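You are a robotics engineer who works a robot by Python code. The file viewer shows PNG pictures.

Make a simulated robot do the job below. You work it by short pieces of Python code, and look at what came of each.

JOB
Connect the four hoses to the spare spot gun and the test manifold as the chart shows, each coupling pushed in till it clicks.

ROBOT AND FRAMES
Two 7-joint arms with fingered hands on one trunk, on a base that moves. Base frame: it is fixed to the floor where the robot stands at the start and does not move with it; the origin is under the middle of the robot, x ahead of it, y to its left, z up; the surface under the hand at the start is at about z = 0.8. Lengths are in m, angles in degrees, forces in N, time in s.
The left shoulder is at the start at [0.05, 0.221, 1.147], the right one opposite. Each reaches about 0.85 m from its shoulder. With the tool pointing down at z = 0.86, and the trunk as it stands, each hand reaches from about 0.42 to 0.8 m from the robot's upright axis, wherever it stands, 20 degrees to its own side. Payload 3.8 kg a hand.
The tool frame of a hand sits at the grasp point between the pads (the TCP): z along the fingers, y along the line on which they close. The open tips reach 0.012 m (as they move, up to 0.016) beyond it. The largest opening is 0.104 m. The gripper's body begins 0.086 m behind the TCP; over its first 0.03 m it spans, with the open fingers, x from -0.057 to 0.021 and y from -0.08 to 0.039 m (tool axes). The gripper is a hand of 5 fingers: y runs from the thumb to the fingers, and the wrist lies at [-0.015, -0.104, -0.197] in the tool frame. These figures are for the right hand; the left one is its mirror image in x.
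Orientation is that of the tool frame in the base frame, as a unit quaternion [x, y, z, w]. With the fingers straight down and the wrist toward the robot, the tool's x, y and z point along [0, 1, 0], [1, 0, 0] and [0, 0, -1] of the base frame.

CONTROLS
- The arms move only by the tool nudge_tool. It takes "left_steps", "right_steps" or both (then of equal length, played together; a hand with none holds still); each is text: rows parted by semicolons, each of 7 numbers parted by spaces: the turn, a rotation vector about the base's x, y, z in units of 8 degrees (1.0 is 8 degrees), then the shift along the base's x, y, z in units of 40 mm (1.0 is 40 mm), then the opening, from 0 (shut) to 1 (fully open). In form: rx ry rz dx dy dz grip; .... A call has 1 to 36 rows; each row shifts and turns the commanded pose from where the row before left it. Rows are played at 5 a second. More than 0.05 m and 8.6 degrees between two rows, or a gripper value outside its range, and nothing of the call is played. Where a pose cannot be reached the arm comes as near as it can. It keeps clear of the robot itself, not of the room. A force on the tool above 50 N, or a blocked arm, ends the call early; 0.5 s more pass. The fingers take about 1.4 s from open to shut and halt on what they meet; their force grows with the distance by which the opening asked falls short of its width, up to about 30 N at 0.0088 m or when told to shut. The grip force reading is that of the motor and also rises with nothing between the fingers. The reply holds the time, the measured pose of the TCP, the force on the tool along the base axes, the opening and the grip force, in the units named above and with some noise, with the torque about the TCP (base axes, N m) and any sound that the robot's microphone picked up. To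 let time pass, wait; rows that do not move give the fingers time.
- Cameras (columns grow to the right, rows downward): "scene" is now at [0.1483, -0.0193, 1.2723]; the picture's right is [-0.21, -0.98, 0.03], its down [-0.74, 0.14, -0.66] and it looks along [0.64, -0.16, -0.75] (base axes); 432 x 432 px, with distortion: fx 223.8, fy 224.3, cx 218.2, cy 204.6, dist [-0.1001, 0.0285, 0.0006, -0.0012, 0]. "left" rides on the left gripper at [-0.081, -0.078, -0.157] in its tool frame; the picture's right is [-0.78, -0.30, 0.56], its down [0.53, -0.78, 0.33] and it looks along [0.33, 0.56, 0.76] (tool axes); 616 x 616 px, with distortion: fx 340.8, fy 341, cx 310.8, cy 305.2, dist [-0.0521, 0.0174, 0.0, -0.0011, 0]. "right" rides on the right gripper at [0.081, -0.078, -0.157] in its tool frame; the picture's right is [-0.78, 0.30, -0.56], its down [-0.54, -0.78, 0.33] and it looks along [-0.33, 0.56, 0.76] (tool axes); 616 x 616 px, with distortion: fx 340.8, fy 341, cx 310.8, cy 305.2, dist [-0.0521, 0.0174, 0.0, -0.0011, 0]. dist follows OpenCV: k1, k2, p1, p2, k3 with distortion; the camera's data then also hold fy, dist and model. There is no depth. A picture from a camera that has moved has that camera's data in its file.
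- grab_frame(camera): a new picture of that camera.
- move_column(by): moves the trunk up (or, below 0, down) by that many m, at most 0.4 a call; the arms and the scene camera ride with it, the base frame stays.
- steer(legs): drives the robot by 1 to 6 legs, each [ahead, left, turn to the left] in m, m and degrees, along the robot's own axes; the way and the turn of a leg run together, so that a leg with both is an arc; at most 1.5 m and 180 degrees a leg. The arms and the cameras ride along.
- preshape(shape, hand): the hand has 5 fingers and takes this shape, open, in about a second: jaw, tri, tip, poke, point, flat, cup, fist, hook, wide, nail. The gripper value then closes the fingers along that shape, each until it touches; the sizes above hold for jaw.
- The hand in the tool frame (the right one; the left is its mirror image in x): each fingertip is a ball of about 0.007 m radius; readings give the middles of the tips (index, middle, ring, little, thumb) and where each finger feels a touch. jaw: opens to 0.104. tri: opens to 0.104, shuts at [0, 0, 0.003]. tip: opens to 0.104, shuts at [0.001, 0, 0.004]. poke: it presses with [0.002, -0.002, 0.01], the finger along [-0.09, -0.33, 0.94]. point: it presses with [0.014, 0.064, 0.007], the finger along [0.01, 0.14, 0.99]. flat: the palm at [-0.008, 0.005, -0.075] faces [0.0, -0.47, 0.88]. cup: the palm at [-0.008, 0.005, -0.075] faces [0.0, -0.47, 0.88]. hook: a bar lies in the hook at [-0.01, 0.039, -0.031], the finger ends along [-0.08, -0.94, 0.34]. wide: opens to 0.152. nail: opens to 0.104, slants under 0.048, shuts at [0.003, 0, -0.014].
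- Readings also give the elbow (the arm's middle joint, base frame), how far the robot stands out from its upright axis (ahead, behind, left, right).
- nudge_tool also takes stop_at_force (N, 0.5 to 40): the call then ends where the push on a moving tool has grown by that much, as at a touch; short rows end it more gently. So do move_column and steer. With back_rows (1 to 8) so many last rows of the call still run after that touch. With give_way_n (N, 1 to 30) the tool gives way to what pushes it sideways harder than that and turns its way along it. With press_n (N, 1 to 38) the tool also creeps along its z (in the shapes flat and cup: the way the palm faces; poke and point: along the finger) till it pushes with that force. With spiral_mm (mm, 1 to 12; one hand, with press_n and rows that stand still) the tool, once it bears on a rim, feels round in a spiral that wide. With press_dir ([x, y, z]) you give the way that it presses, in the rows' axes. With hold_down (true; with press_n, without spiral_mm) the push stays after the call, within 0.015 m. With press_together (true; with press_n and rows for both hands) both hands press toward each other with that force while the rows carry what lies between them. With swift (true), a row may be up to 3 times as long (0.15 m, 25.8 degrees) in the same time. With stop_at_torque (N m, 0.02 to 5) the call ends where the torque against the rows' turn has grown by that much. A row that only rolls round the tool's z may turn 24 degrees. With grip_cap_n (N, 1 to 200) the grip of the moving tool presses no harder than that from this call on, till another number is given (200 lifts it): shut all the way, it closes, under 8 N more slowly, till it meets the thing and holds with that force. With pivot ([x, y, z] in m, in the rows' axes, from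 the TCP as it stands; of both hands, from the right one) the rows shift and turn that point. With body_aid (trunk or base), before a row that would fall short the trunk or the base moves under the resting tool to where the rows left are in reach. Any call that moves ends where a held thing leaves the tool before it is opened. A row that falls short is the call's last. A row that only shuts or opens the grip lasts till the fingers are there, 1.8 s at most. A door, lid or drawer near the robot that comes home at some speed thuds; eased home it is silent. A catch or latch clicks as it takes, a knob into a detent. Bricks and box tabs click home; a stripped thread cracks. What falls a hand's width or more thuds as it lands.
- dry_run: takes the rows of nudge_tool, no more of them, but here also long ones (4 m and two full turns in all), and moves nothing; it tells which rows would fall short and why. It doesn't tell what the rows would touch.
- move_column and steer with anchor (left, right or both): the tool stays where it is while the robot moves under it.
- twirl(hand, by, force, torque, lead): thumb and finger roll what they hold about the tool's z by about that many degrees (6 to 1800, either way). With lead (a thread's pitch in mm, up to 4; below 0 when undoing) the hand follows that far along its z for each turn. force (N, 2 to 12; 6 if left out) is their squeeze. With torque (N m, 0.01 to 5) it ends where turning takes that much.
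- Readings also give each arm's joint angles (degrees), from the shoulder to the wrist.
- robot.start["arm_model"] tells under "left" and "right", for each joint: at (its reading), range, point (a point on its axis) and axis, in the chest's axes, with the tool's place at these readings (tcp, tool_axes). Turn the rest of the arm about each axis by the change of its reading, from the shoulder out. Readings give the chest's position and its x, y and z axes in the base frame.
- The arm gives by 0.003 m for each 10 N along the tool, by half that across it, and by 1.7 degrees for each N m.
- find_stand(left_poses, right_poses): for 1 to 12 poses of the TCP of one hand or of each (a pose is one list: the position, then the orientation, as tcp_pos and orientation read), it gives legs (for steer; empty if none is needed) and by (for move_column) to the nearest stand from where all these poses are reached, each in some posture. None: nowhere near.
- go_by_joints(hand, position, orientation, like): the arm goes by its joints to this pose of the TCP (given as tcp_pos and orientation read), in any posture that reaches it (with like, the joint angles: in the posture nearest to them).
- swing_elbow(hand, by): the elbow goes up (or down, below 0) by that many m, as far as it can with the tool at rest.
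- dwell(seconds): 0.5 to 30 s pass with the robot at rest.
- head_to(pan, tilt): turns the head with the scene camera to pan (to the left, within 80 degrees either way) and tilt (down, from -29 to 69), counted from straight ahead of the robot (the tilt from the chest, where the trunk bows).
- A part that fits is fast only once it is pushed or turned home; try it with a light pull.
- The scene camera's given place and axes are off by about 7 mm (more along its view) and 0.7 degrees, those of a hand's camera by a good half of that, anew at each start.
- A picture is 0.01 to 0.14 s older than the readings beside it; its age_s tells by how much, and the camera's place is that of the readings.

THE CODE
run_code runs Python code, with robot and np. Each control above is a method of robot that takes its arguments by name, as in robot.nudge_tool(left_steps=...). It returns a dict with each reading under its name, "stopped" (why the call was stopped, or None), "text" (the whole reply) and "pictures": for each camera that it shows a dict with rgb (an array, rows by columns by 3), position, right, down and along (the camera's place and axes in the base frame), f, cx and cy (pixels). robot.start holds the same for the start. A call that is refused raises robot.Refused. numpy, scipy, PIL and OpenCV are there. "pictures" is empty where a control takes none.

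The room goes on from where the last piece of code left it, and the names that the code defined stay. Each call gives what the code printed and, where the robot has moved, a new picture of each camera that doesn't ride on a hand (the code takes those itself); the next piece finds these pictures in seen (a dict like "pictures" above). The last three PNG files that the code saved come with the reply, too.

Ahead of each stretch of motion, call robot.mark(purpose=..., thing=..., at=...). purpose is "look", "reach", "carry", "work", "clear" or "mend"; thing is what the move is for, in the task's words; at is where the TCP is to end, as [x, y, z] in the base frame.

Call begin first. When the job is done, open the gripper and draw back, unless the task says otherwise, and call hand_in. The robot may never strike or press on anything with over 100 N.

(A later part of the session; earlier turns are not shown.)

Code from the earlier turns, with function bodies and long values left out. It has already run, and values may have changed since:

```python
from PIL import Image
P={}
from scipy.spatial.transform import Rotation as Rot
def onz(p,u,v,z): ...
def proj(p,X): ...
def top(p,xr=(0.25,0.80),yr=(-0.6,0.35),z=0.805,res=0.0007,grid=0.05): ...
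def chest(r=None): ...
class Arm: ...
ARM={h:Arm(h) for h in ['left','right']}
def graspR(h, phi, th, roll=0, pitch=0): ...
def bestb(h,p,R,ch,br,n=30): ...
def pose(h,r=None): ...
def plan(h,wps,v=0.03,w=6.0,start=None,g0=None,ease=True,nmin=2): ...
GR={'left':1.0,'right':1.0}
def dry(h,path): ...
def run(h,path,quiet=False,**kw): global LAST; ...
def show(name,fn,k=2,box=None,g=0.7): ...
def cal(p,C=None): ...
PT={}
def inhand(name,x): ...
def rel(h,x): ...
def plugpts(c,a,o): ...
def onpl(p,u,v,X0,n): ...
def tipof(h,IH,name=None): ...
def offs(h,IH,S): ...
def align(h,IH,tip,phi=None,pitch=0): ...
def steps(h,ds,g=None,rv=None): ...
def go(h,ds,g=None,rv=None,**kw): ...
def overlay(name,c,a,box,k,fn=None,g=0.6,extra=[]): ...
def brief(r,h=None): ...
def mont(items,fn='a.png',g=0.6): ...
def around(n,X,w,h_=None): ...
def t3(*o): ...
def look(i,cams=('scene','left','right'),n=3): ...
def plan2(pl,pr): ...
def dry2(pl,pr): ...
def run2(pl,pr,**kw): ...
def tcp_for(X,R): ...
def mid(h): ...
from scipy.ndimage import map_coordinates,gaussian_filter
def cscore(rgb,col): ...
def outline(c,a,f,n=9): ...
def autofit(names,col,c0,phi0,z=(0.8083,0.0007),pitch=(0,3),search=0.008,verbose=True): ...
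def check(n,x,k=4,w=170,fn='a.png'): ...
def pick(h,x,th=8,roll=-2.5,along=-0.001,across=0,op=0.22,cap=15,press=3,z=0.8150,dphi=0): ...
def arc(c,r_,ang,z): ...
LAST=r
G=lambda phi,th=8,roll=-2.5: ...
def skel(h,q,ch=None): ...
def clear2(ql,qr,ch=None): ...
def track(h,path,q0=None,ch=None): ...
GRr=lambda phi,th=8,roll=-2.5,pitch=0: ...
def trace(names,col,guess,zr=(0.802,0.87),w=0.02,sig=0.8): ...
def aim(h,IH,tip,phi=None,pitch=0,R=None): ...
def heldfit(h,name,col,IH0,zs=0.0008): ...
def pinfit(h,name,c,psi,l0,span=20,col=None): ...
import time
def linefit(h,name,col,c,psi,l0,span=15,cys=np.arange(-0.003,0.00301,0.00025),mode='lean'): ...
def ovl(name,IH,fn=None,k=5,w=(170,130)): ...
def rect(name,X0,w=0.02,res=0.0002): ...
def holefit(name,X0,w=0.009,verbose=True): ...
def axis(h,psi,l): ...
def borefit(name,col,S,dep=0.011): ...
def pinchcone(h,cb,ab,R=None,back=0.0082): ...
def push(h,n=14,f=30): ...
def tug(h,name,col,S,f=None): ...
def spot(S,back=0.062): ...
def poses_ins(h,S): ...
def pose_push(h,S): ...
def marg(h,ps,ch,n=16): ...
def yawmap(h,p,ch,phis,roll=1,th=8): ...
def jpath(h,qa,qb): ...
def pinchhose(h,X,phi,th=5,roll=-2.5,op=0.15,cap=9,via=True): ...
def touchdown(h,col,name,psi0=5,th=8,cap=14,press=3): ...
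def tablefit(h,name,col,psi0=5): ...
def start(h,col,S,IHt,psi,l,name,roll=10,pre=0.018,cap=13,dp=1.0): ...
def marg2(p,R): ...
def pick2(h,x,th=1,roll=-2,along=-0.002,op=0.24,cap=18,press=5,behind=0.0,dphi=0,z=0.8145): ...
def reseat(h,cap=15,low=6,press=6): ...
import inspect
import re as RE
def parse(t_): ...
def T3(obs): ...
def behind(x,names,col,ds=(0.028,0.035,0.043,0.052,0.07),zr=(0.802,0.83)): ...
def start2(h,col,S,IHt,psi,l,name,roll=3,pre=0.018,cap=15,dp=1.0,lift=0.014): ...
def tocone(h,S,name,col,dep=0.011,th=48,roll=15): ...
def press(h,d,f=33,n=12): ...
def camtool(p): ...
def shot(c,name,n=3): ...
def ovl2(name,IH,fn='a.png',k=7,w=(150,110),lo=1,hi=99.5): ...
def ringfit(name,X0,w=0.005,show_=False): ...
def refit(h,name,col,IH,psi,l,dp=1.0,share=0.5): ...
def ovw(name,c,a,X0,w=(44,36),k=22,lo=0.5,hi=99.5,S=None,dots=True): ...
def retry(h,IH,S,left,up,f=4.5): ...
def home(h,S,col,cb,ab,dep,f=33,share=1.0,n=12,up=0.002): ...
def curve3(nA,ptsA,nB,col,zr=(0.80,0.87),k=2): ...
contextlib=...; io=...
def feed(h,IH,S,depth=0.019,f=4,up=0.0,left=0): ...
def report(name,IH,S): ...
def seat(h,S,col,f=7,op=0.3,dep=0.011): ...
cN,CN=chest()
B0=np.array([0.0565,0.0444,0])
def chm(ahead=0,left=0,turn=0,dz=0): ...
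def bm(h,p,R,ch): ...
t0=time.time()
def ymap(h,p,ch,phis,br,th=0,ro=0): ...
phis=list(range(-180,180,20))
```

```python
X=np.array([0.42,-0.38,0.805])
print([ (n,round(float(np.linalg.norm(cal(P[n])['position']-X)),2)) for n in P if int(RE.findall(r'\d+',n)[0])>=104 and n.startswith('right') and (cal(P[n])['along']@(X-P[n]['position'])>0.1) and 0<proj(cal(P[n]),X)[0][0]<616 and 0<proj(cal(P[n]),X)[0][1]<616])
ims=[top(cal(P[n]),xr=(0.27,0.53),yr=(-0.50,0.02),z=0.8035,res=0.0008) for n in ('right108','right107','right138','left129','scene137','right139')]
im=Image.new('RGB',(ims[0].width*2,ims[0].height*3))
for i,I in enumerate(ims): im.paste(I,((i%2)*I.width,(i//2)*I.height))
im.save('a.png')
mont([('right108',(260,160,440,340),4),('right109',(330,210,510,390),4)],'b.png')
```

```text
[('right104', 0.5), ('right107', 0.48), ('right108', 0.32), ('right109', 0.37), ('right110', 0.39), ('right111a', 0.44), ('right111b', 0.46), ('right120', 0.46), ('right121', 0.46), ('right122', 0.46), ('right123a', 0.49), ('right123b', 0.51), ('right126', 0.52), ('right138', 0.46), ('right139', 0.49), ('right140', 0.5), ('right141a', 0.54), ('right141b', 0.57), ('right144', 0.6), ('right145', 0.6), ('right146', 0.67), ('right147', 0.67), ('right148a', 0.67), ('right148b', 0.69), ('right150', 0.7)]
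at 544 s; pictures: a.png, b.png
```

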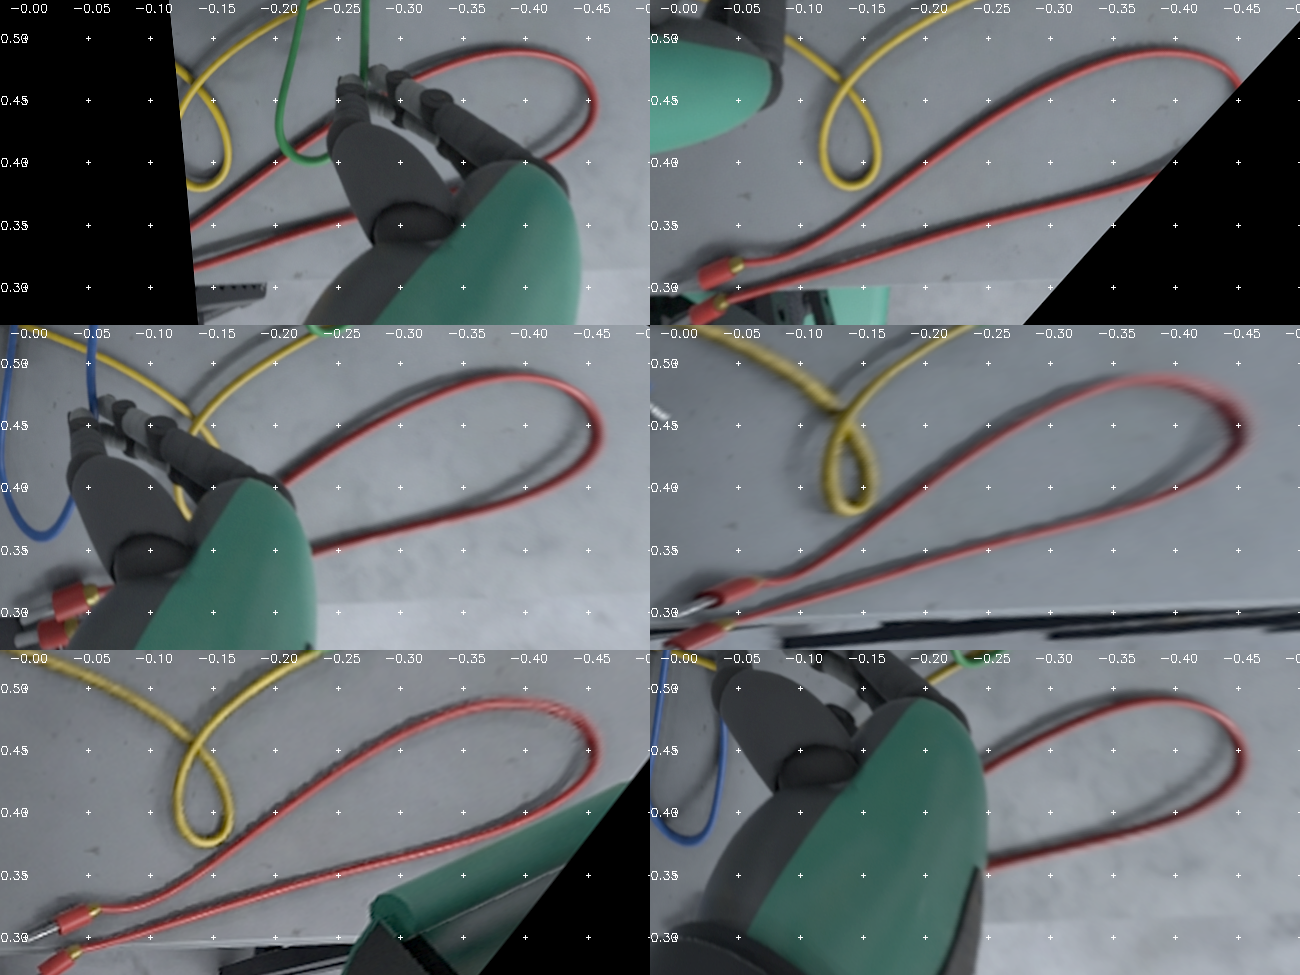

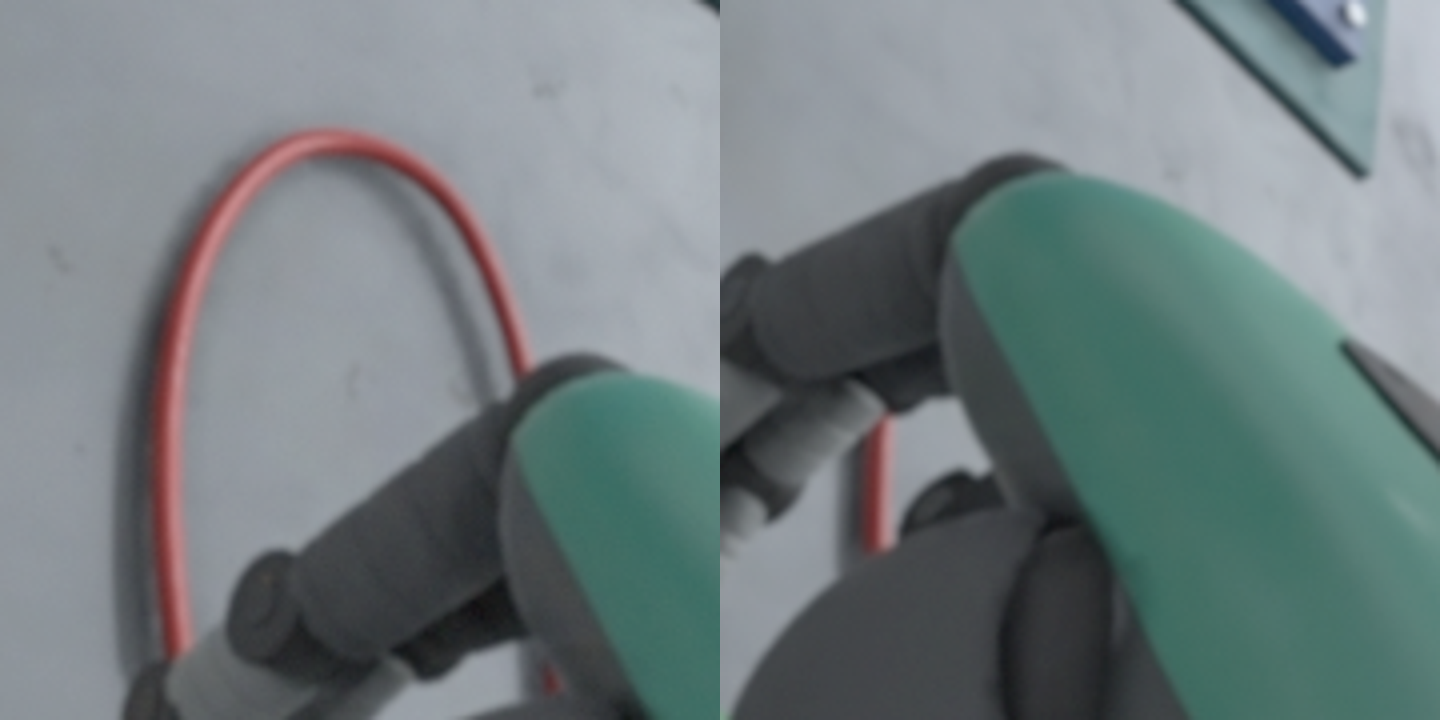

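```python
g_=[(0.445,-0.452,-15),(0.428,-0.443,-40),(0.415,-0.428,-55),(0.404,-0.41,-62),(0.393,-0.385,-70),(0.383,-0.355,-74),(0.37,-0.31,-75),(0.355,-0.26,-75),(0.338,-0.2,-74),(0.322,-0.145,-73),(0.31,-0.105,-72)]
for V in (['right138','scene137'],['right139','scene137'],['right108','scene137'],['right107','scene104']):
    print(V);b=io.StringIO()
    with contextlib.redirect_stdout(b): H=trace(V,'red',g_,w=0.015,zr=(0.796,0.825))
    print(' '.join('%.4f'%z for z in H[:,2]));print(' '.join('%.4f'%z for z in H[:,0]));print(' '.join('%.4f'%z for z in H[:,1]))
b=io.StringIO()
with contextlib.redirect_stdout(b): H=trace(['right138','scene137'],'red',[(0.43,-0.245,122),(0.465,-0.31,112),(0.485,-0.37,95),(0.487,-0.40,85)],w=0.015,zr=(0.79,0.825))
print(H)
```

```text
['right138', 'scene137']
0.8060 0.8065 0.8065 0.8060 0.8050 0.8030 0.8015 0.8020 0.7960 0.8045 0.8065
0.4448 0.4268 0.4132 0.4017 0.3902 0.3797 0.3675 0.3552 0.3390 0.3210 0.3087
-0.4526 -0.4444 -0.4293 -0.4112 -0.3860 -0.3559 -0.3107 -0.2599 -0.1997 -0.1453 -0.1054
['right139', 'scene137']
0.7960 0.8035 0.8045 0.8040 0.8030 0.8015 0.8005 0.8000 0.7960 0.8045 0.8065
0.4420 0.4258 0.4129 0.4017 0.3902 0.3797 0.3679 0.3552 0.3390 0.3210 0.3087
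-0.4630 -0.4456 -0.4295 -0.4112 -0.3860 -0.3559 -0.3106 -0.2599 -0.1997 -0.1453 -0.1054
['right108', 'scene137']
0.7960 0.8050 0.8060 0.8110 0.8090 0.8195 0.8245 0.8020 0.8035 0.8055 0.8065
0.4425 0.4263 0.4132 0.4028 0.3902 0.3786 0.3652 0.3552 0.3382 0.3210 0.3087
-0.4615 -0.4450 -0.4293 -0.4107 -0.3860 -0.3563 -0.3113 -0.2599 -0.1999 -0.1453 -0.1054
['right107', 'scene104']
0.8125 0.7960 0.8115 0.7960 0.7960 0.8020 0.8010 0.8015 0.8025 0.8035 0.8015
0.4469 0.4240 0.4145 0.4010 0.3887 0.3797 0.3675 0.3552 0.3386 0.3210 0.3087
-0.4449 -0.4477 -0.4283 -0.4116 -0.3866 -0.3559 -0.3107 -0.2599 -0.1998 -0.1453 -0.1054
[[ 0.4298 -0.2451  0.8025]
 [ 0.467  -0.3092  0.8045]
 [ 0.4868 -0.3698  0.8025]
 [ 0.4888 -0.4002  0.802 ]]
at 544 s; pictures: none, as the robot has not moved
```

```python
def PQ(p,R): return [float(x) for x in p]+Rot.from_matrix(R).as_quat().round(4).tolist()
Lp=[PQ([0.312,-0.115,0.812],G(-72,0,-2)),PQ([0.34,0.05,0.84],G(-110,0,0)),PQ([0.44,0.15,0.815],G(-165,0,0))]
Rp=[PQ([0.324,-0.073,0.813],GRr(-85,0,-2)),PQ([0.45,-0.32,1.05],GRr(-130,0,25)),PQ([0.62,-0.385,0.82],GRr(-190,0,0))]
RE2=[PQ([0.66,-0.38,0.812],GRr(-10,1,-2)),PQ([0.72,-0.374,0.853],GRr(2,1,8)),PQ([0.71,-0.374,0.853],GRr(2,48,15))]
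RRet=[PQ([0.52,0.17,0.812],GRr(15,1,-2)),PQ([0.705,0.18,0.853],GRr(2,1,10)),PQ([0.70,0.18,0.853],GRr(2,48,15))]
LRet=[PQ([0.52,0.17,0.812],G(10,1,-2)),PQ([0.705,0.18,0.853],G(2,1,10)),PQ([0.70,0.18,0.853],G(2,48,15))]
for nm,a,b in (('carry',Lp,Rp),('carry+E2',Lp,Rp+RE2),('all right',Lp,Rp+RE2+RRet),('left RETURN',Lp+LRet,Rp+RE2),('right only',None,RE2+RRet)):
    try:
        r=robot.find_stand(**({'left_poses':a} if a else {}),right_poses=b);print(nm,r['text'][:400])
    except Exception as e: print(nm,'ERR',e)
```

```text
carry legs: [[-0.15, -0.15, 0.0]]
by: -0.1
carry+E2 legs: [[-0.15, -0.225, 0.0]]
by: -0.1
all right legs: None
by: None
left RETURN legs: None
by: None
right only legs: [[0.0, 0.0, 15.0]]
by: -0.1
at 544 s; pictures: scene
```

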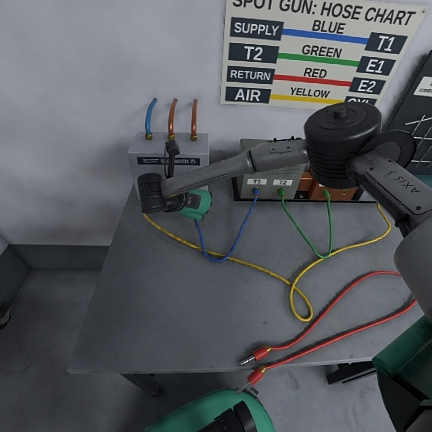

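```python
def chw(x,y,yaw,dz=0):
    Rt=Rot.from_euler('z',yaw-24.9,degrees=True).as_matrix();return np.array([x,y,dz])+Rt@(cN-B0),Rt@CN
KL=[([0.315,-0.125,0.812],G(-72,0,-2)),([0.33,0.03,0.86],G(-105,0,0)),([0.435,0.165,0.815],G(-165,0,0))]
KR=[([0.324,-0.073,0.813],GRr(-85,0,-2)),([0.52,-0.15,1.0],GRr(-105,0,28)),([0.58,-0.26,1.06],GRr(-150,10,20)),([0.62,-0.38,0.82],GRr(-190,0,0)),([0.66,-0.38,0.812],GRr(-10,1,-2)),([0.72,-0.374,0.853],GRr(2,1,10)),([0.71,-0.374,0.853],GRr(2,48,15))]
def ev(st):
    ch=chw(*st);o=[];cl=[]
    for hh,K,br in (('left',KL,-1),('right',KR,1)):
        for p,R in K:
            m,q=bestb(hh,p,R,ch,br,12);o.append(m)
            if hh=='left' and q:
                t=np.linspace(0,1,8)[:,None];cl.append(min(np.linalg.norm((a+t*(b-a))[:,:2]-ch[0][:2],axis=1).min()-r_ for a,b,r_ in skel(hh,q,ch)[1:]))
    return o,np.round(cl,2)
t0=time.time()
for st in [(0.0565,0.0444,24.9),(0.0,-0.05,0),(0.0,-0.1,10),(0.02,-0.15,0),(0.0,-0.15,10),(0.015,-0.22,25),(0.0,-0.2,15),(-0.016,-0.155,25),(0.03,-0.1,-10),(0.03,-0.2,5),(0.0,-0.12,0)]:
    print(st,*ev(st))
print(time.time()-t0)
ch=chest()
for ro in (8,15,22,30): print('RETURN roll',ro,bestb('right',[0.705,0.18,0.853],GRr(2,1,ro),ch,1,30))
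for st in [(0.0565,0.0444,24.9),(0.07,0.09,25),(0.06,0.12,25),(0.06,0.06,35),(0.06,0.15,20)]:
    ch=chw(*st);print(st,[bestb('right',p,R,ch,1,20)[0] for p,R in (([0.53,0.175,0.812],GRr(5,1,-2)),([0.53,0.175,0.812],GRr(30,1,-2)),([0.705,0.18,0.853],GRr(2,1,10)),([0.70,0.18,0.853],GRr(2,48,15)))])
```

```text
(0.0565, 0.0444, 24.9) [-1, 13, 42, 9, 18, 7, 45, 26, 29, 14] [0.12 0.29]
(0.0, -0.05, 0) [13, -1, 35, 28, 30, 7, 16, -1, -1, 14] [0.06 0.39]
(0.0, -0.1, 10) [9, -1, 48, 31, 31, 13, 49, 18, 22, 24] [0.02 0.43]
(0.02, -0.15, 0) [9, -1, 40, 19, 24, 12, 48, 16, -1, 20] [0.09 0.45]
(0.0, -0.15, 10) [17, -1, 47, 26, 29, 9, 54, 22, 17, 16] [0.09 0.45]
(0.015, -0.22, 25) [14, 9, 41, 40, 29, 9, 57, 11, 15, 9] [0.15 0.25 0.43]
(0.0, -0.2, 15) [13, 3, 43, 31, 19, 18, 52, 13, 27, 21] [0.15 0.25 0.45]
(-0.016, -0.155, 25) [17, 13, 38, 34, 14, 14, 51, 18, 30, 18] [0.16 0.24 0.4 ]
(0.03, -0.1, -10) [12, -1, 26, 23, 11, 2, 29, -1, -1, 23] [0.06 0.41]
(0.03, -0.2, 5) [3, -1, 48, 24, 32, 11, 47, 20, 23, 23] [0.12 0.46]
(0.0, -0.12, 0) [16, -1, 41, 28, 24, 8, 39, -1, -1, 25] [0.08 0.44]
6.777511358261108
RETURN roll 8 (-1, None)
RETURN roll 15 (23, [98, 0, -123, 26, -76, 91, -42])
RETURN roll 22 (28, [99, 10, -115, 41, -80, 87, -37])
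RETURN roll 30 (33, [98, 19, -108, 51, -83, 82, -35])
(0.0565, 0.0444, 24.9) [5, 9, -1, 19]
(0.07, 0.09, 25) [14, 14, 23, 20]
(0.06, 0.12, 25) [8, 10, 20, 18]
(0.06, 0.06, 35) [14, 13, 20, 16]
(0.06, 0.15, 20) [17, 21, 16, 20]
at 544 s; pictures: none, as the robot has not moved
```

```python
S1=(-0.0164,-0.1548,24.9);ch1=chw(*S1);dS=np.array([S1[0]-0.0565,S1[1]-0.0444,0])
tp,tR=pose('right')
wpR0=[(tp+[-0.02,0.0,0.03],GRr(0,42,16),0.6),(np.array([0.58,0.12,0.915]),GRr(-25,18,14),0.3),(np.array([0.47,0.125,0.905]),GRr(-65,4,10),0.17),(np.array([0.324,-0.073,0.875])-dS,GRr(-85,0,4),0.15)]
pR0=plan('right',wpR0,v=0.035,w=6.5,g0=1);tq=track('right',pR0);print(len(pR0),[int(ARM['right'].margin(q[None])[0]) for q,e in tq],tq[-1][0].round(),'clear',clear2(LAST['left_joint angles'],tq[-1][0]))
qR=tq[-1][0]
def sim(h,wps,start,q0,ch,v=0.025,w=6):
    p=plan(h,wps,v=v,w=w,start=start,g0=0);tq=track(h,p,q0,ch);print(h,len(p),[int(ARM[h].margin(q[None])[0]) for q,e in tq],'err %.4f'%max(e for q,e in tq),'jump %.0f'%max(np.abs(a[0]-b[0]).max() for a,b in zip(tq,tq[1:])),tq[-1][0].round());return p,tq
pR1,tR1=sim('right',[([0.324,-0.073,0.813],GRr(-85,0,-2),0)],(pR0[-1][0]+dS,pR0[-1][1]),qR,ch1)
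pR2,tR2=sim('right',[([0.36,-0.08,0.90],GRr(-88,-5,10),0),([0.50,-0.15,1.0],GRr(-105,-5,28),0)],pR1[-1][:2],tR1[-1][0],ch1)
lp,lR=pose('left')
pL1,tL1=sim('left',[([0.30,0.08,0.92],G(-130,0,10),0),([0.32,-0.06,0.87],G(-85,0,8),0),([0.315,-0.125,0.812],G(-72,0,-2),0)],(lp+dS,lR),LAST['left_joint angles'],ch1)
print('clear',[clear2(q,tR2[-1][0],ch1) for q,e in tL1[::3]+[tL1[-1]]])
pL2,tL2=sim('left',[([0.325,-0.09,0.845],G(-80,0,5),0),([0.345,0.04,0.85],G(-115,0,10),0),([0.39,0.135,0.845],G(-145,0,5),0),([0.435,0.165,0.82],G(-165,0,0),0)],pL1[-1][:2],tL1[-1][0],ch1)
pR3,tR3=sim('right',[([0.56,-0.2,1.05],GRr(-130,0,28),0),([0.58,-0.28,1.04],GRr(-160,5,15),0),([0.60,-0.36,0.94],GRr(-185,0,0),0),([0.62,-0.38,0.82],GRr(-192,0,0),0)],pR2[-1][:2],tR2[-1][0],ch1)
for q,e in tL1[::3]+tL2[::3]: print(q.round(),np.round(min(np.linalg.norm((a+np.linspace(0,1,8)[:,None]*(b-a))[:,:2]-ch1[0][:2],axis=1).min()-r_ for a,b,r_ in skel('left',q,ch1)[1:]),2))
```

```text
19 [22, 21, 19, 17, 14, 11, 8, 6, 4, 4, 5, 7, 10, 13, 16, 19, 22, 24, 27] [ 87.  39. -90. 108. -67.  87.  87.] clear 0.184
right 4 [27, 28, 29, 29] err 0.0000 jump 4 [ 80.  36. -92.  99. -68.  85.  79.]
right 15 [29, 29, 29, 29, 29, 29, 28, 26, 25, 23, 22, 21, 20, 20, 20] err 0.0000 jump 2 [102.  55. -83. 105. -76.  95.  89.]
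left 23 [30, 29, 28, 27, 26, 24, 22, 21, 19, 17, 15, 14, 14, 14, 15, 16, 18, 18, 17, 16, 14, 13, 12] err 0.0000 jump 12 [  66.    8.  -97.  118.   18. -102.   97.]
clear [np.float64(0.323), np.float64(0.296), np.float64(0.258), np.float64(0.208), np.float64(0.165), np.float64(0.134), np.float64(0.137), np.float64(0.15), np.float64(0.149)]
left 21 [12, 13, 15, 17, 20, 20, 20, 19, 20, 22, 25, 28, 33, 39, 44, 49, 52, 50, 48, 46, 44] err 0.0000 jump 15 [ 75.  34. -76.  69. 108. -71. -74.]
right 26 [20, 19, 17, 16, 15, 14, 13, 12, 12, 12, 13, 14, 14, 16, 22, 28, 34, 41, 45, 47, 50, 52, 54, 55, 55, 55] err 0.0000 jump 7 [ 80.  79. -92.  74. -49.  56. 103.]
[ 68.  71. -61. 114. 121. -84. -63.] 0.37
[ 70.  69. -62. 117. 115. -78. -51.] 0.37
[ 72.  65. -65. 121. 103. -71. -31.] 0.33
[ 76.  56. -70. 127.  81. -71.   2.] 0.27
[ 76.  44. -76. 130.  60. -77.  38.] 0.23
[ 73.  29. -82. 128.  44. -89.  67.] 0.23
[ 70.  18. -89. 124.  31. -97.  85.] 0.19
[  67.   10.  -95.  120.   20. -101.   95.] 0.17
[  66.    8.  -97.  118.   18. -102.   97.] 0.16
[ 69.  15. -90. 121.  28. -98.  87.] 0.19
[ 72.  26. -87. 124.  38. -85.  70.] 0.23
[ 76.  41. -85. 122.  54. -69.  38.] 0.26
[ 78.  48. -83. 110.  77. -58.  -5.] 0.32
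[ 77.  45. -80.  94.  96. -60. -41.] 0.4
[ 76.  39. -77.  78. 105. -67. -64.] 0.42
at 544 s; pictures: none, as the robot has not moved
```

```python
h='right'
robot.mark(purpose='clear',thing='blue hose coupling in SUPPLY',at=[0.66,0.115,0.89])
r=robot.preshape(shape='tri',hand=h);GR[h]=1;brief(r,h)
tp,tR=pose(h)
wpR0=[(tp+[-0.02,0.0,0.03],GRr(0,42,18),0.6),(np.array([0.58,0.12,0.91]),GRr(-25,20,20),0.3),(np.array([0.47,0.125,0.90]),GRr(-65,4,12),0.17),(np.array([0.328,-0.073,0.865])-dS,GRr(-85,0,3),0.15)]
pR0=plan('right',wpR0,v=0.033,w=6.5);r=dry(h,pR0)
if 'every row' in r['text']:
    robot.mark(purpose='reach',thing='red hose, behind its coupling for E2',at=[0.324,-0.073,0.813])
    r=run(h,pR0)
    r=robot.steer(legs=[[-0.15,-0.15,0]]);brief(r);print(r['chest position'],r['head pan, tilt'] if 'head pan, tilt' in r else '')
    look(153)
    show('scene153','a.png',k=2.5);show('left153','b.png',k=1.6);show('right153','c.png',k=1.6)
```

```text
t 544.7 stopped: None base [0.0566, 0.0444, 24.9]
right [0.6979, 0.1145, 0.8542] [0.904, -0.037, 0.406, -0.128] F [0.0, -0.4, 0.5] M [0.02, -0.01, 0.01] open 0.0943 gf 0.0 q [98.5, 25.6, -116.8, 87.4, -128.0, 92.2, 25.7]
dry 18 rows: every row is in reach
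right fingertips at the last pose, as now bent (base frame): [[0.35, 0.113, 0.858], [0.343, 0.13, 0.858], [0.405, 0.151, 0.92], [0.404, 0.162, 0.927], [0.461, 0.131, 0.867]]
t 549.1 stopped: None base [0.0565, 0.0444, 24.9]
right [0.4024, 0.1253, 0.8657] [0.736, -0.677, 0.017, -0.018] F [0.1, 0.3, 0.1] M [0.01, -0.01, 0.01] open 0.0163 gf 0.1 q [93.3, 37.9, -98.8, 105.5, -62.1, 82.5, 83.1]
  > right joints allow a turn about the tool's z of: [80.0, -190.0]
  err mm [ 1.5 -0.9  0.7] deg [-0.1  0.2 -0.2]
t 551.3 stopped: None base [-0.0178, -0.1573, 24.9]
left [0.2242, 0.1783, 0.9433] [0.993, 0.09, -0.068, 0.031] F [-0.2, 0.7, 0.4] M [-0.01, -0.03, 0.01] open 0.0243 gf 0.0 q [68.4, 71.4, -61.0, 113.4, 121.4, -83.9, -63.2]
right [0.3288, -0.0785, 0.8673] [0.737, -0.675, 0.017, -0.018] F [0.7, -0.8, 0.3] M [0.0, -0.01, -0.02] open 0.017 gf 0.0 q [93.3, 37.9, -98.8, 105.5, -62.1, 82.6, 83.0]
[-0.0093, -0.1565, 1.1596] [-25.1, 35.9]
at 551 s; pictures: scene, a.png, b.png, c.png
```

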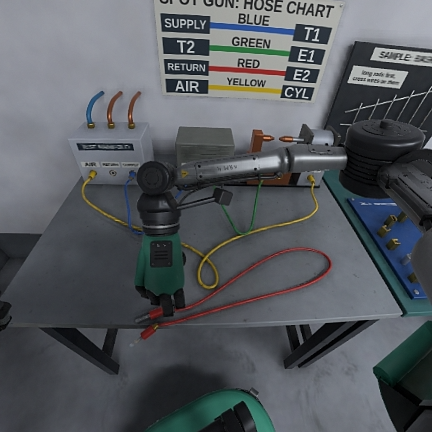

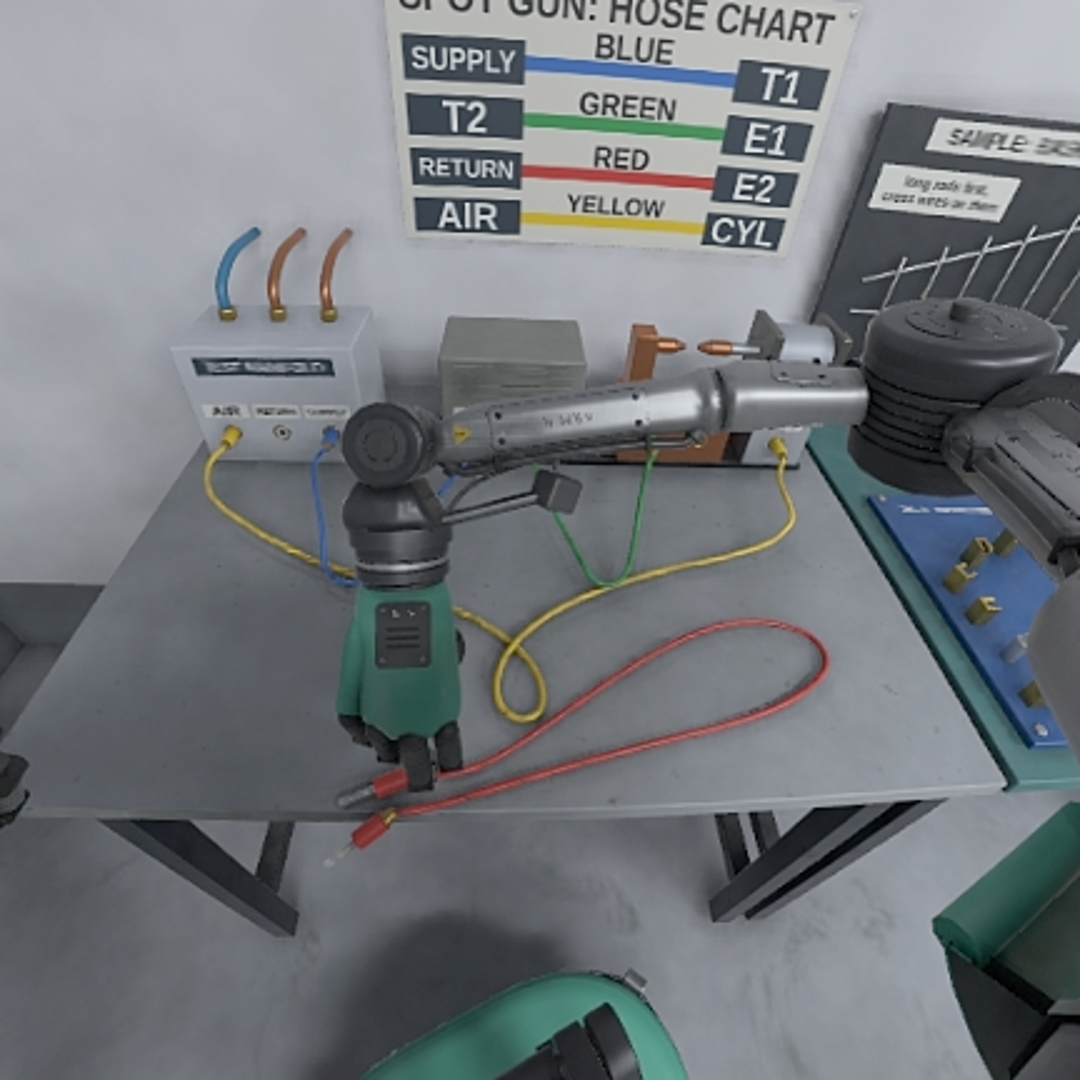

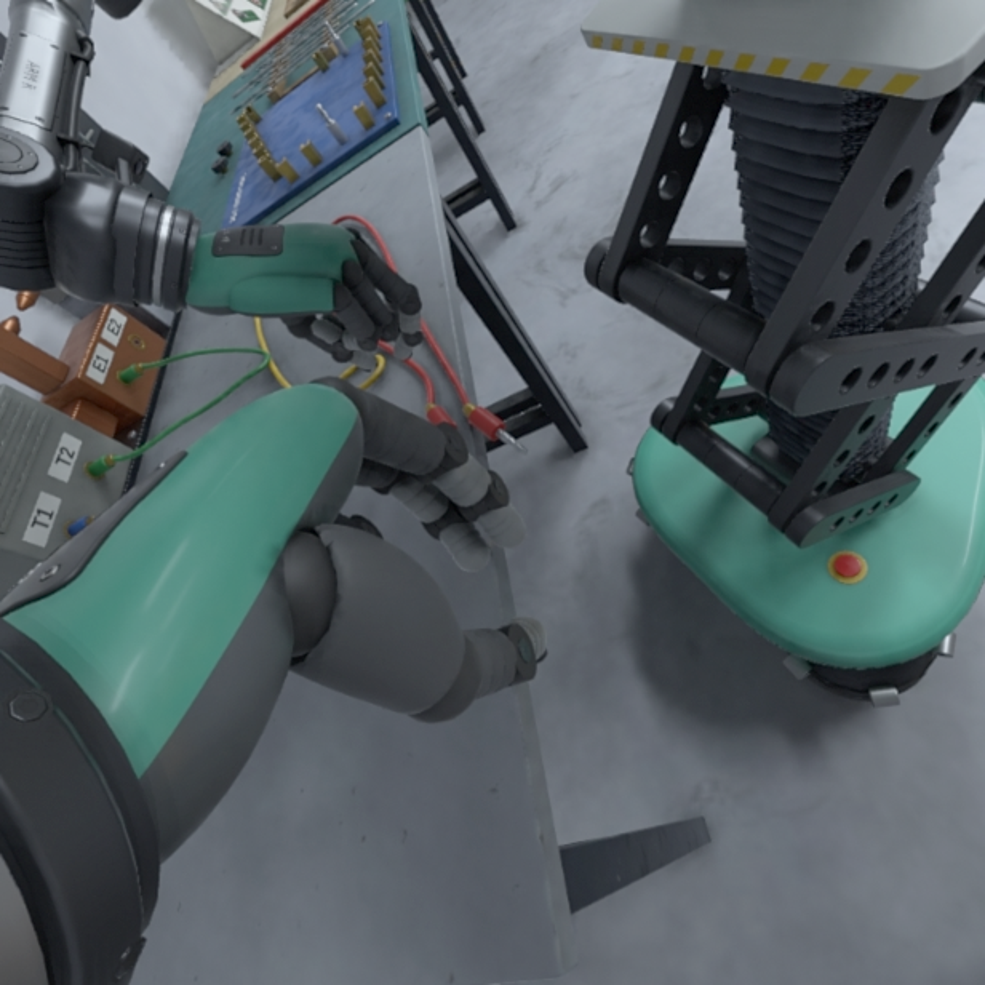

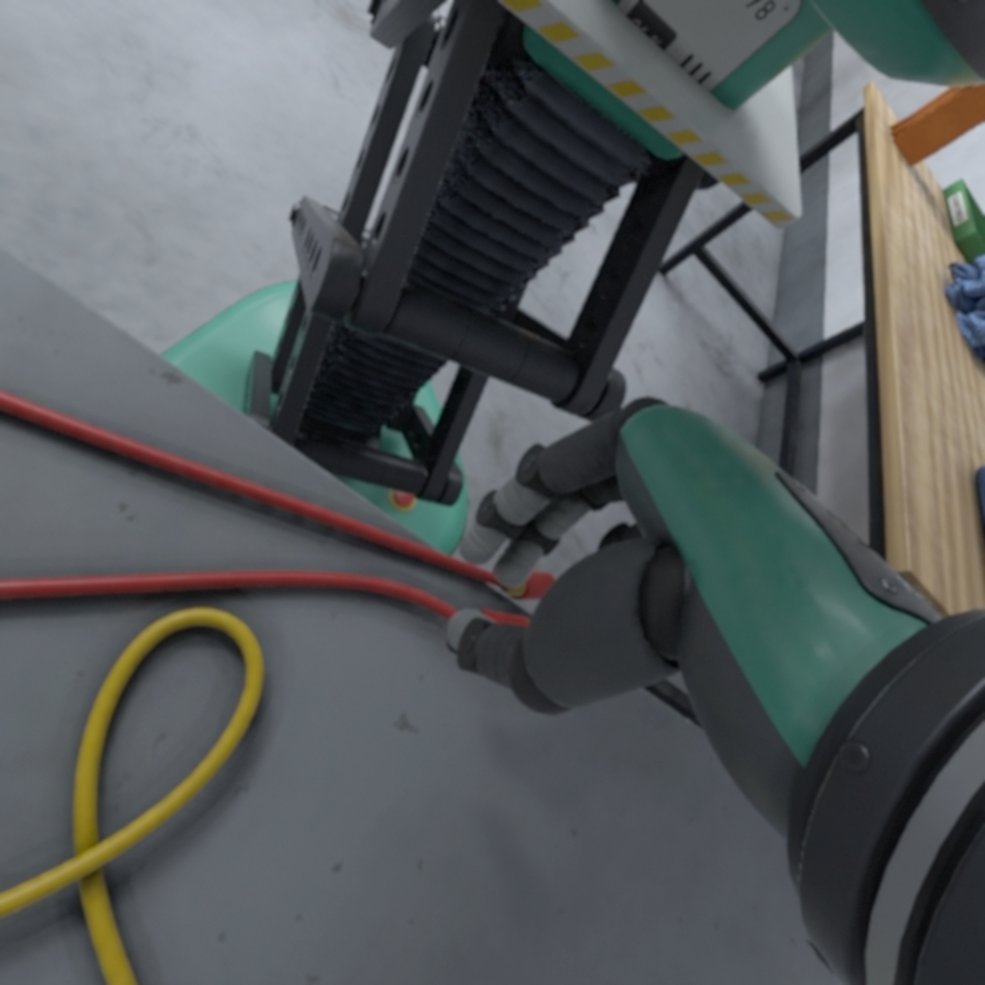

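```python
def curveT(nA,pts,nBs,col,k=1.6,zr=(0.795,0.825)):
    pA=cal(P[nA]);out=[]
    for u,v in pts:
        # refine the click on the ridge, along the picture's column
        S=gaussian_filter(cscore(pA['rgb'],col),0.7);u0,v0=(u+.5)/k-.5,(v+.5)/k-.5;t=np.arange(-9,9.01,0.2);s=map_coordinates(S,[v0+t,u0+0*t],order=1);s=np.clip(s-0.35*s.max(),0,None);s=np.minimum(s,0.6*s.max());v0=v0+(s*t).sum()/s.sum()
        z=np.arange(*zr,0.00025);X=np.array([onz(pA,u0,v0,z_) for z_ in z]);o=[]
        for nB in nBs:
            pB=cal(P[nB]);SB=gaussian_filter(cscore(pB['rgb'],col),0.7);uv=proj(pB,X);s=map_coordinates(SB,[uv[:,1],uv[:,0]],order=1)
            if s.max()<0.05: o.append(None);continue
            w=np.clip(s-0.6*s.max(),0,None);o.append(round(float((w*z).sum()/w.sum()),4))
        zz=np.median([a for a in o if a]);Xm=onz(pA,u0,v0,zz);print(Xm.round(4),o);out.append(Xm)
    return np.array(out)
print('r1');H1=curveT('right153',[(440,606),(420,596),(395,588),(360,582),(300,578),(220,579),(120,584),(20,590)],['left153','scene153','scene137','left129'],'red')
print('r2');H2=curveT('right153',[(455,565),(420,552),(370,534),(310,511),(240,487),(170,463),(100,438),(30,411)],['left153','scene153','scene137','left129'],'red')
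x=autofit(['left153','scene153'],'red',[0.28,-0.026,0.80],125,z=(0.80,0.005),pitch=(0,10))
for S in ('T2','E1','AIR'):
    cb_,ab_,d_=borefit('left153' if S!='AIR' else 'scene153','green' if S!='AIR' else 'yellow',S,0.031)
o=ringfit('left153',PT['E2']);o=ringfit('scene153',PT['RETURN']);o=ringfit('scene129',PT['RETURN'])
```

```text
r1
[ 0.322  -0.0703  0.8095] [0.8095, None, 0.8103, 0.808]
[ 0.3234 -0.0807  0.8086] [0.8089, 0.8072, 0.8096, 0.8083]
[ 0.3263 -0.0922  0.807 ] [0.8117, 0.8058, 0.8082, 0.8027]
[ 0.3323 -0.107   0.8061] [0.8119, 0.8038, 0.8084, 0.7977]
[ 0.3439 -0.1284  0.8018] [0.8003, 0.8033, 0.8091, 0.797]
[ 0.3625 -0.1532  0.8079] [0.8141, 0.8045, 0.8114, 0.7972]
[ 0.3809 -0.179   0.8009] [0.7977, 0.804, 0.81, 0.7978]
[ 0.3976 -0.2008  0.8032] [None, 0.8032, 0.8097, 0.7978]
r2
[ 0.2986 -0.0716  0.8049] [0.8059, 0.8027, 0.8039, 0.8183]
[ 0.3042 -0.0904  0.8057] [0.8063, 0.8034, 0.8051, 0.8174]
[ 0.312  -0.1152  0.8077] [0.8085, 0.8048, 0.8069, 0.8183]
[ 0.3198 -0.1419  0.8083] [0.8088, 0.8063, 0.8078, 0.8153]
[ 0.3283 -0.1695  0.807 ] [0.8037, 0.8058, 0.8083, 0.8116]
[ 0.3364 -0.1944  0.807 ] [None, 0.8049, 0.807, 0.8201]
[ 0.343  -0.2178  0.8053] [None, 0.8039, 0.8053, 0.819]
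[ 0.3492 -0.2393  0.8048] [None, 0.8038, 0.8048, 0.8143]
auto [ 0.2793 -0.0247  0.798 ] phi 128.7 pitch -8.0 score 46.8
bore T2: depth 31.7 mm yaw -0.2 pitch -1.1 score 17.5
bore E1: depth 31.7 mm yaw -3.9 pitch -2.3 score 20.9
bore AIR: depth 34.4 mm yaw -0.2 pitch 2.5 score 19.8
left153 dir [ 0.67 -0.69 -0.28] L 0.90 ring (np.float64(1.4), np.float64(-1.4), np.float64(0.019)) hole (np.float64(0.8), np.float64(0.2), np.float64(0.292))
scene153 dir [ 0.75  0.4  -0.54] L 0.80 ring (np.float64(0.6), np.float64(0.2), np.float64(0.004)) hole (np.float64(0.4), np.float64(-0.8), np.float64(1.094))
scene129 dir [ 0.76  0.16 -0.62] L 0.68 ring (np.float64(1.6), np.float64(4.2), np.float64(0.006)) hole (np.float64(0.0), np.float64(-0.4), np.float64(1.207))
at 551 s; pictures: none, as the robot has not moved
```

```python
R_=GRr(-83,-1,-2);tg=np.array([0.3230,-0.0725,0.823])
r=run(h,plan(h,[(tg,R_,0.105)],v=0.011,w=4));print(r['right_fingertips'])
shot('right','right154',3);tp,tR=pose(h);print(tp)
show('right154','a.png',k=5,box=(200,280,400,440))
pA=cal(P['right154'])
for nm,X in (('r1',[0.322,-0.0703,0.8095]),('r1',[0.3234,-0.0807,0.8086]),('r1',[0.3263,-0.0922,0.807]),('r2',[0.2986,-0.0716,0.8049]),('r2',[0.3042,-0.0904,0.8057])):
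    print(nm,(tR.T@(np.array(X)-tp)*1e3).round(1),((proj(pA,X)[0]-[200,280]+.5)*5).round())
```

```text
t 552.7 stopped: None base [-0.0177, -0.1569, 24.9]
right [0.3237, -0.0695, 0.8222] [0.748, -0.663, -0.019, 0.007] F [0.2, 0.0, 0.4] M [-0.01, -0.01, -0.01] open 0.011 gf 0.1 q [87.4, 34.6, -100.0, 98.6, -61.7, 81.9, 75.7]
  > right joints allow a turn about the tool's z of: [80.0, -260.0]
  err mm [ 0.7  3.  -0.8] deg [ 0.1  0.1 -0.1]
[[0.0079, 0.0115, 0.0041], [-0.0092, 0.0122, 0.0038], [-0.025, -0.0074, -0.0562], [-0.0364, -0.008, -0.0622], [0.0012, -0.0094, 0.0017]]
[ 0.323  -0.0699  0.8232]
r1 [ 0.5  0.6 13.7] [462. 462.]
r1 [11.1  0.4 14.4] [389. 423.]
r1 [22.8 -1.1 15.8] [298. 389.]
r2 [-0.9 23.8 19.2] [506. 320.]
r2 [18.4 20.5 17.9] [384. 262.]
at 553 s; pictures: scene, a.png
```

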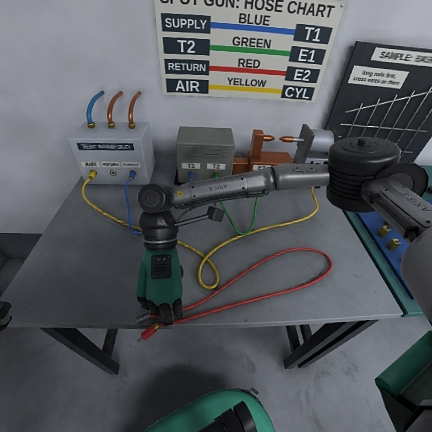

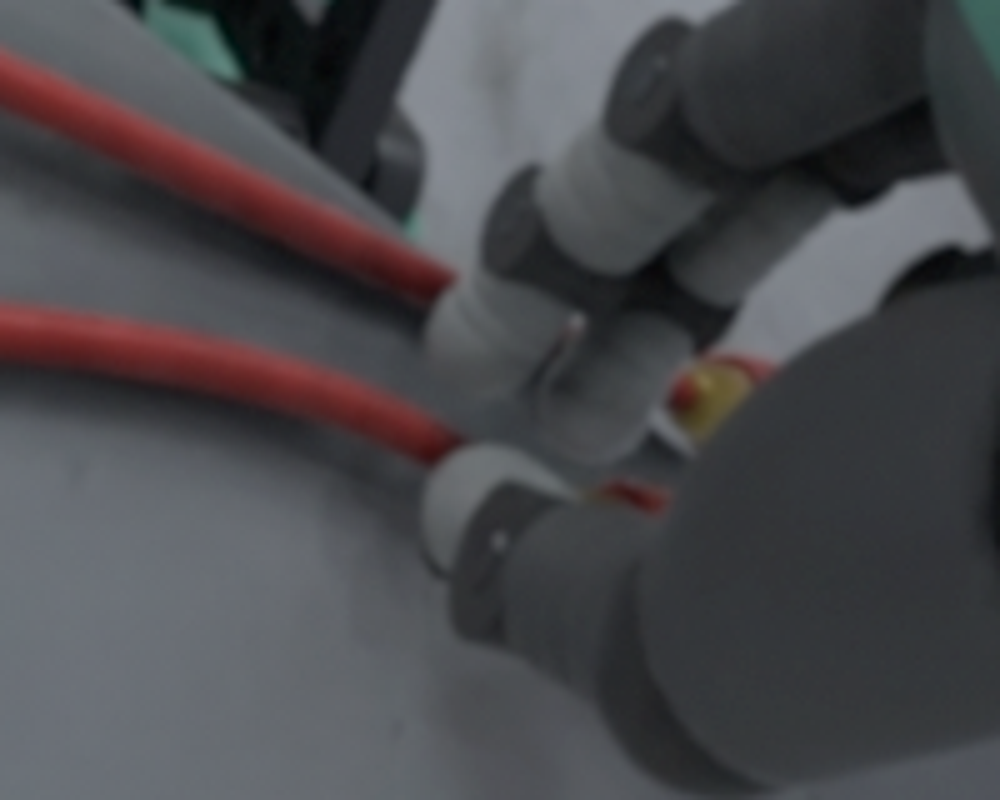

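```python
import inspect
look(155)
show('right155','a.png',1.6)
show('scene155','b.png',2.3)
show('left155','c.png',1.6)
print(pose('right')[0],mid('right'))
```

```text
[ 0.3229 -0.07    0.8235] [ 0.3223 -0.0746  0.8205]
at 553 s; pictures: a.png, b.png, c.png
```

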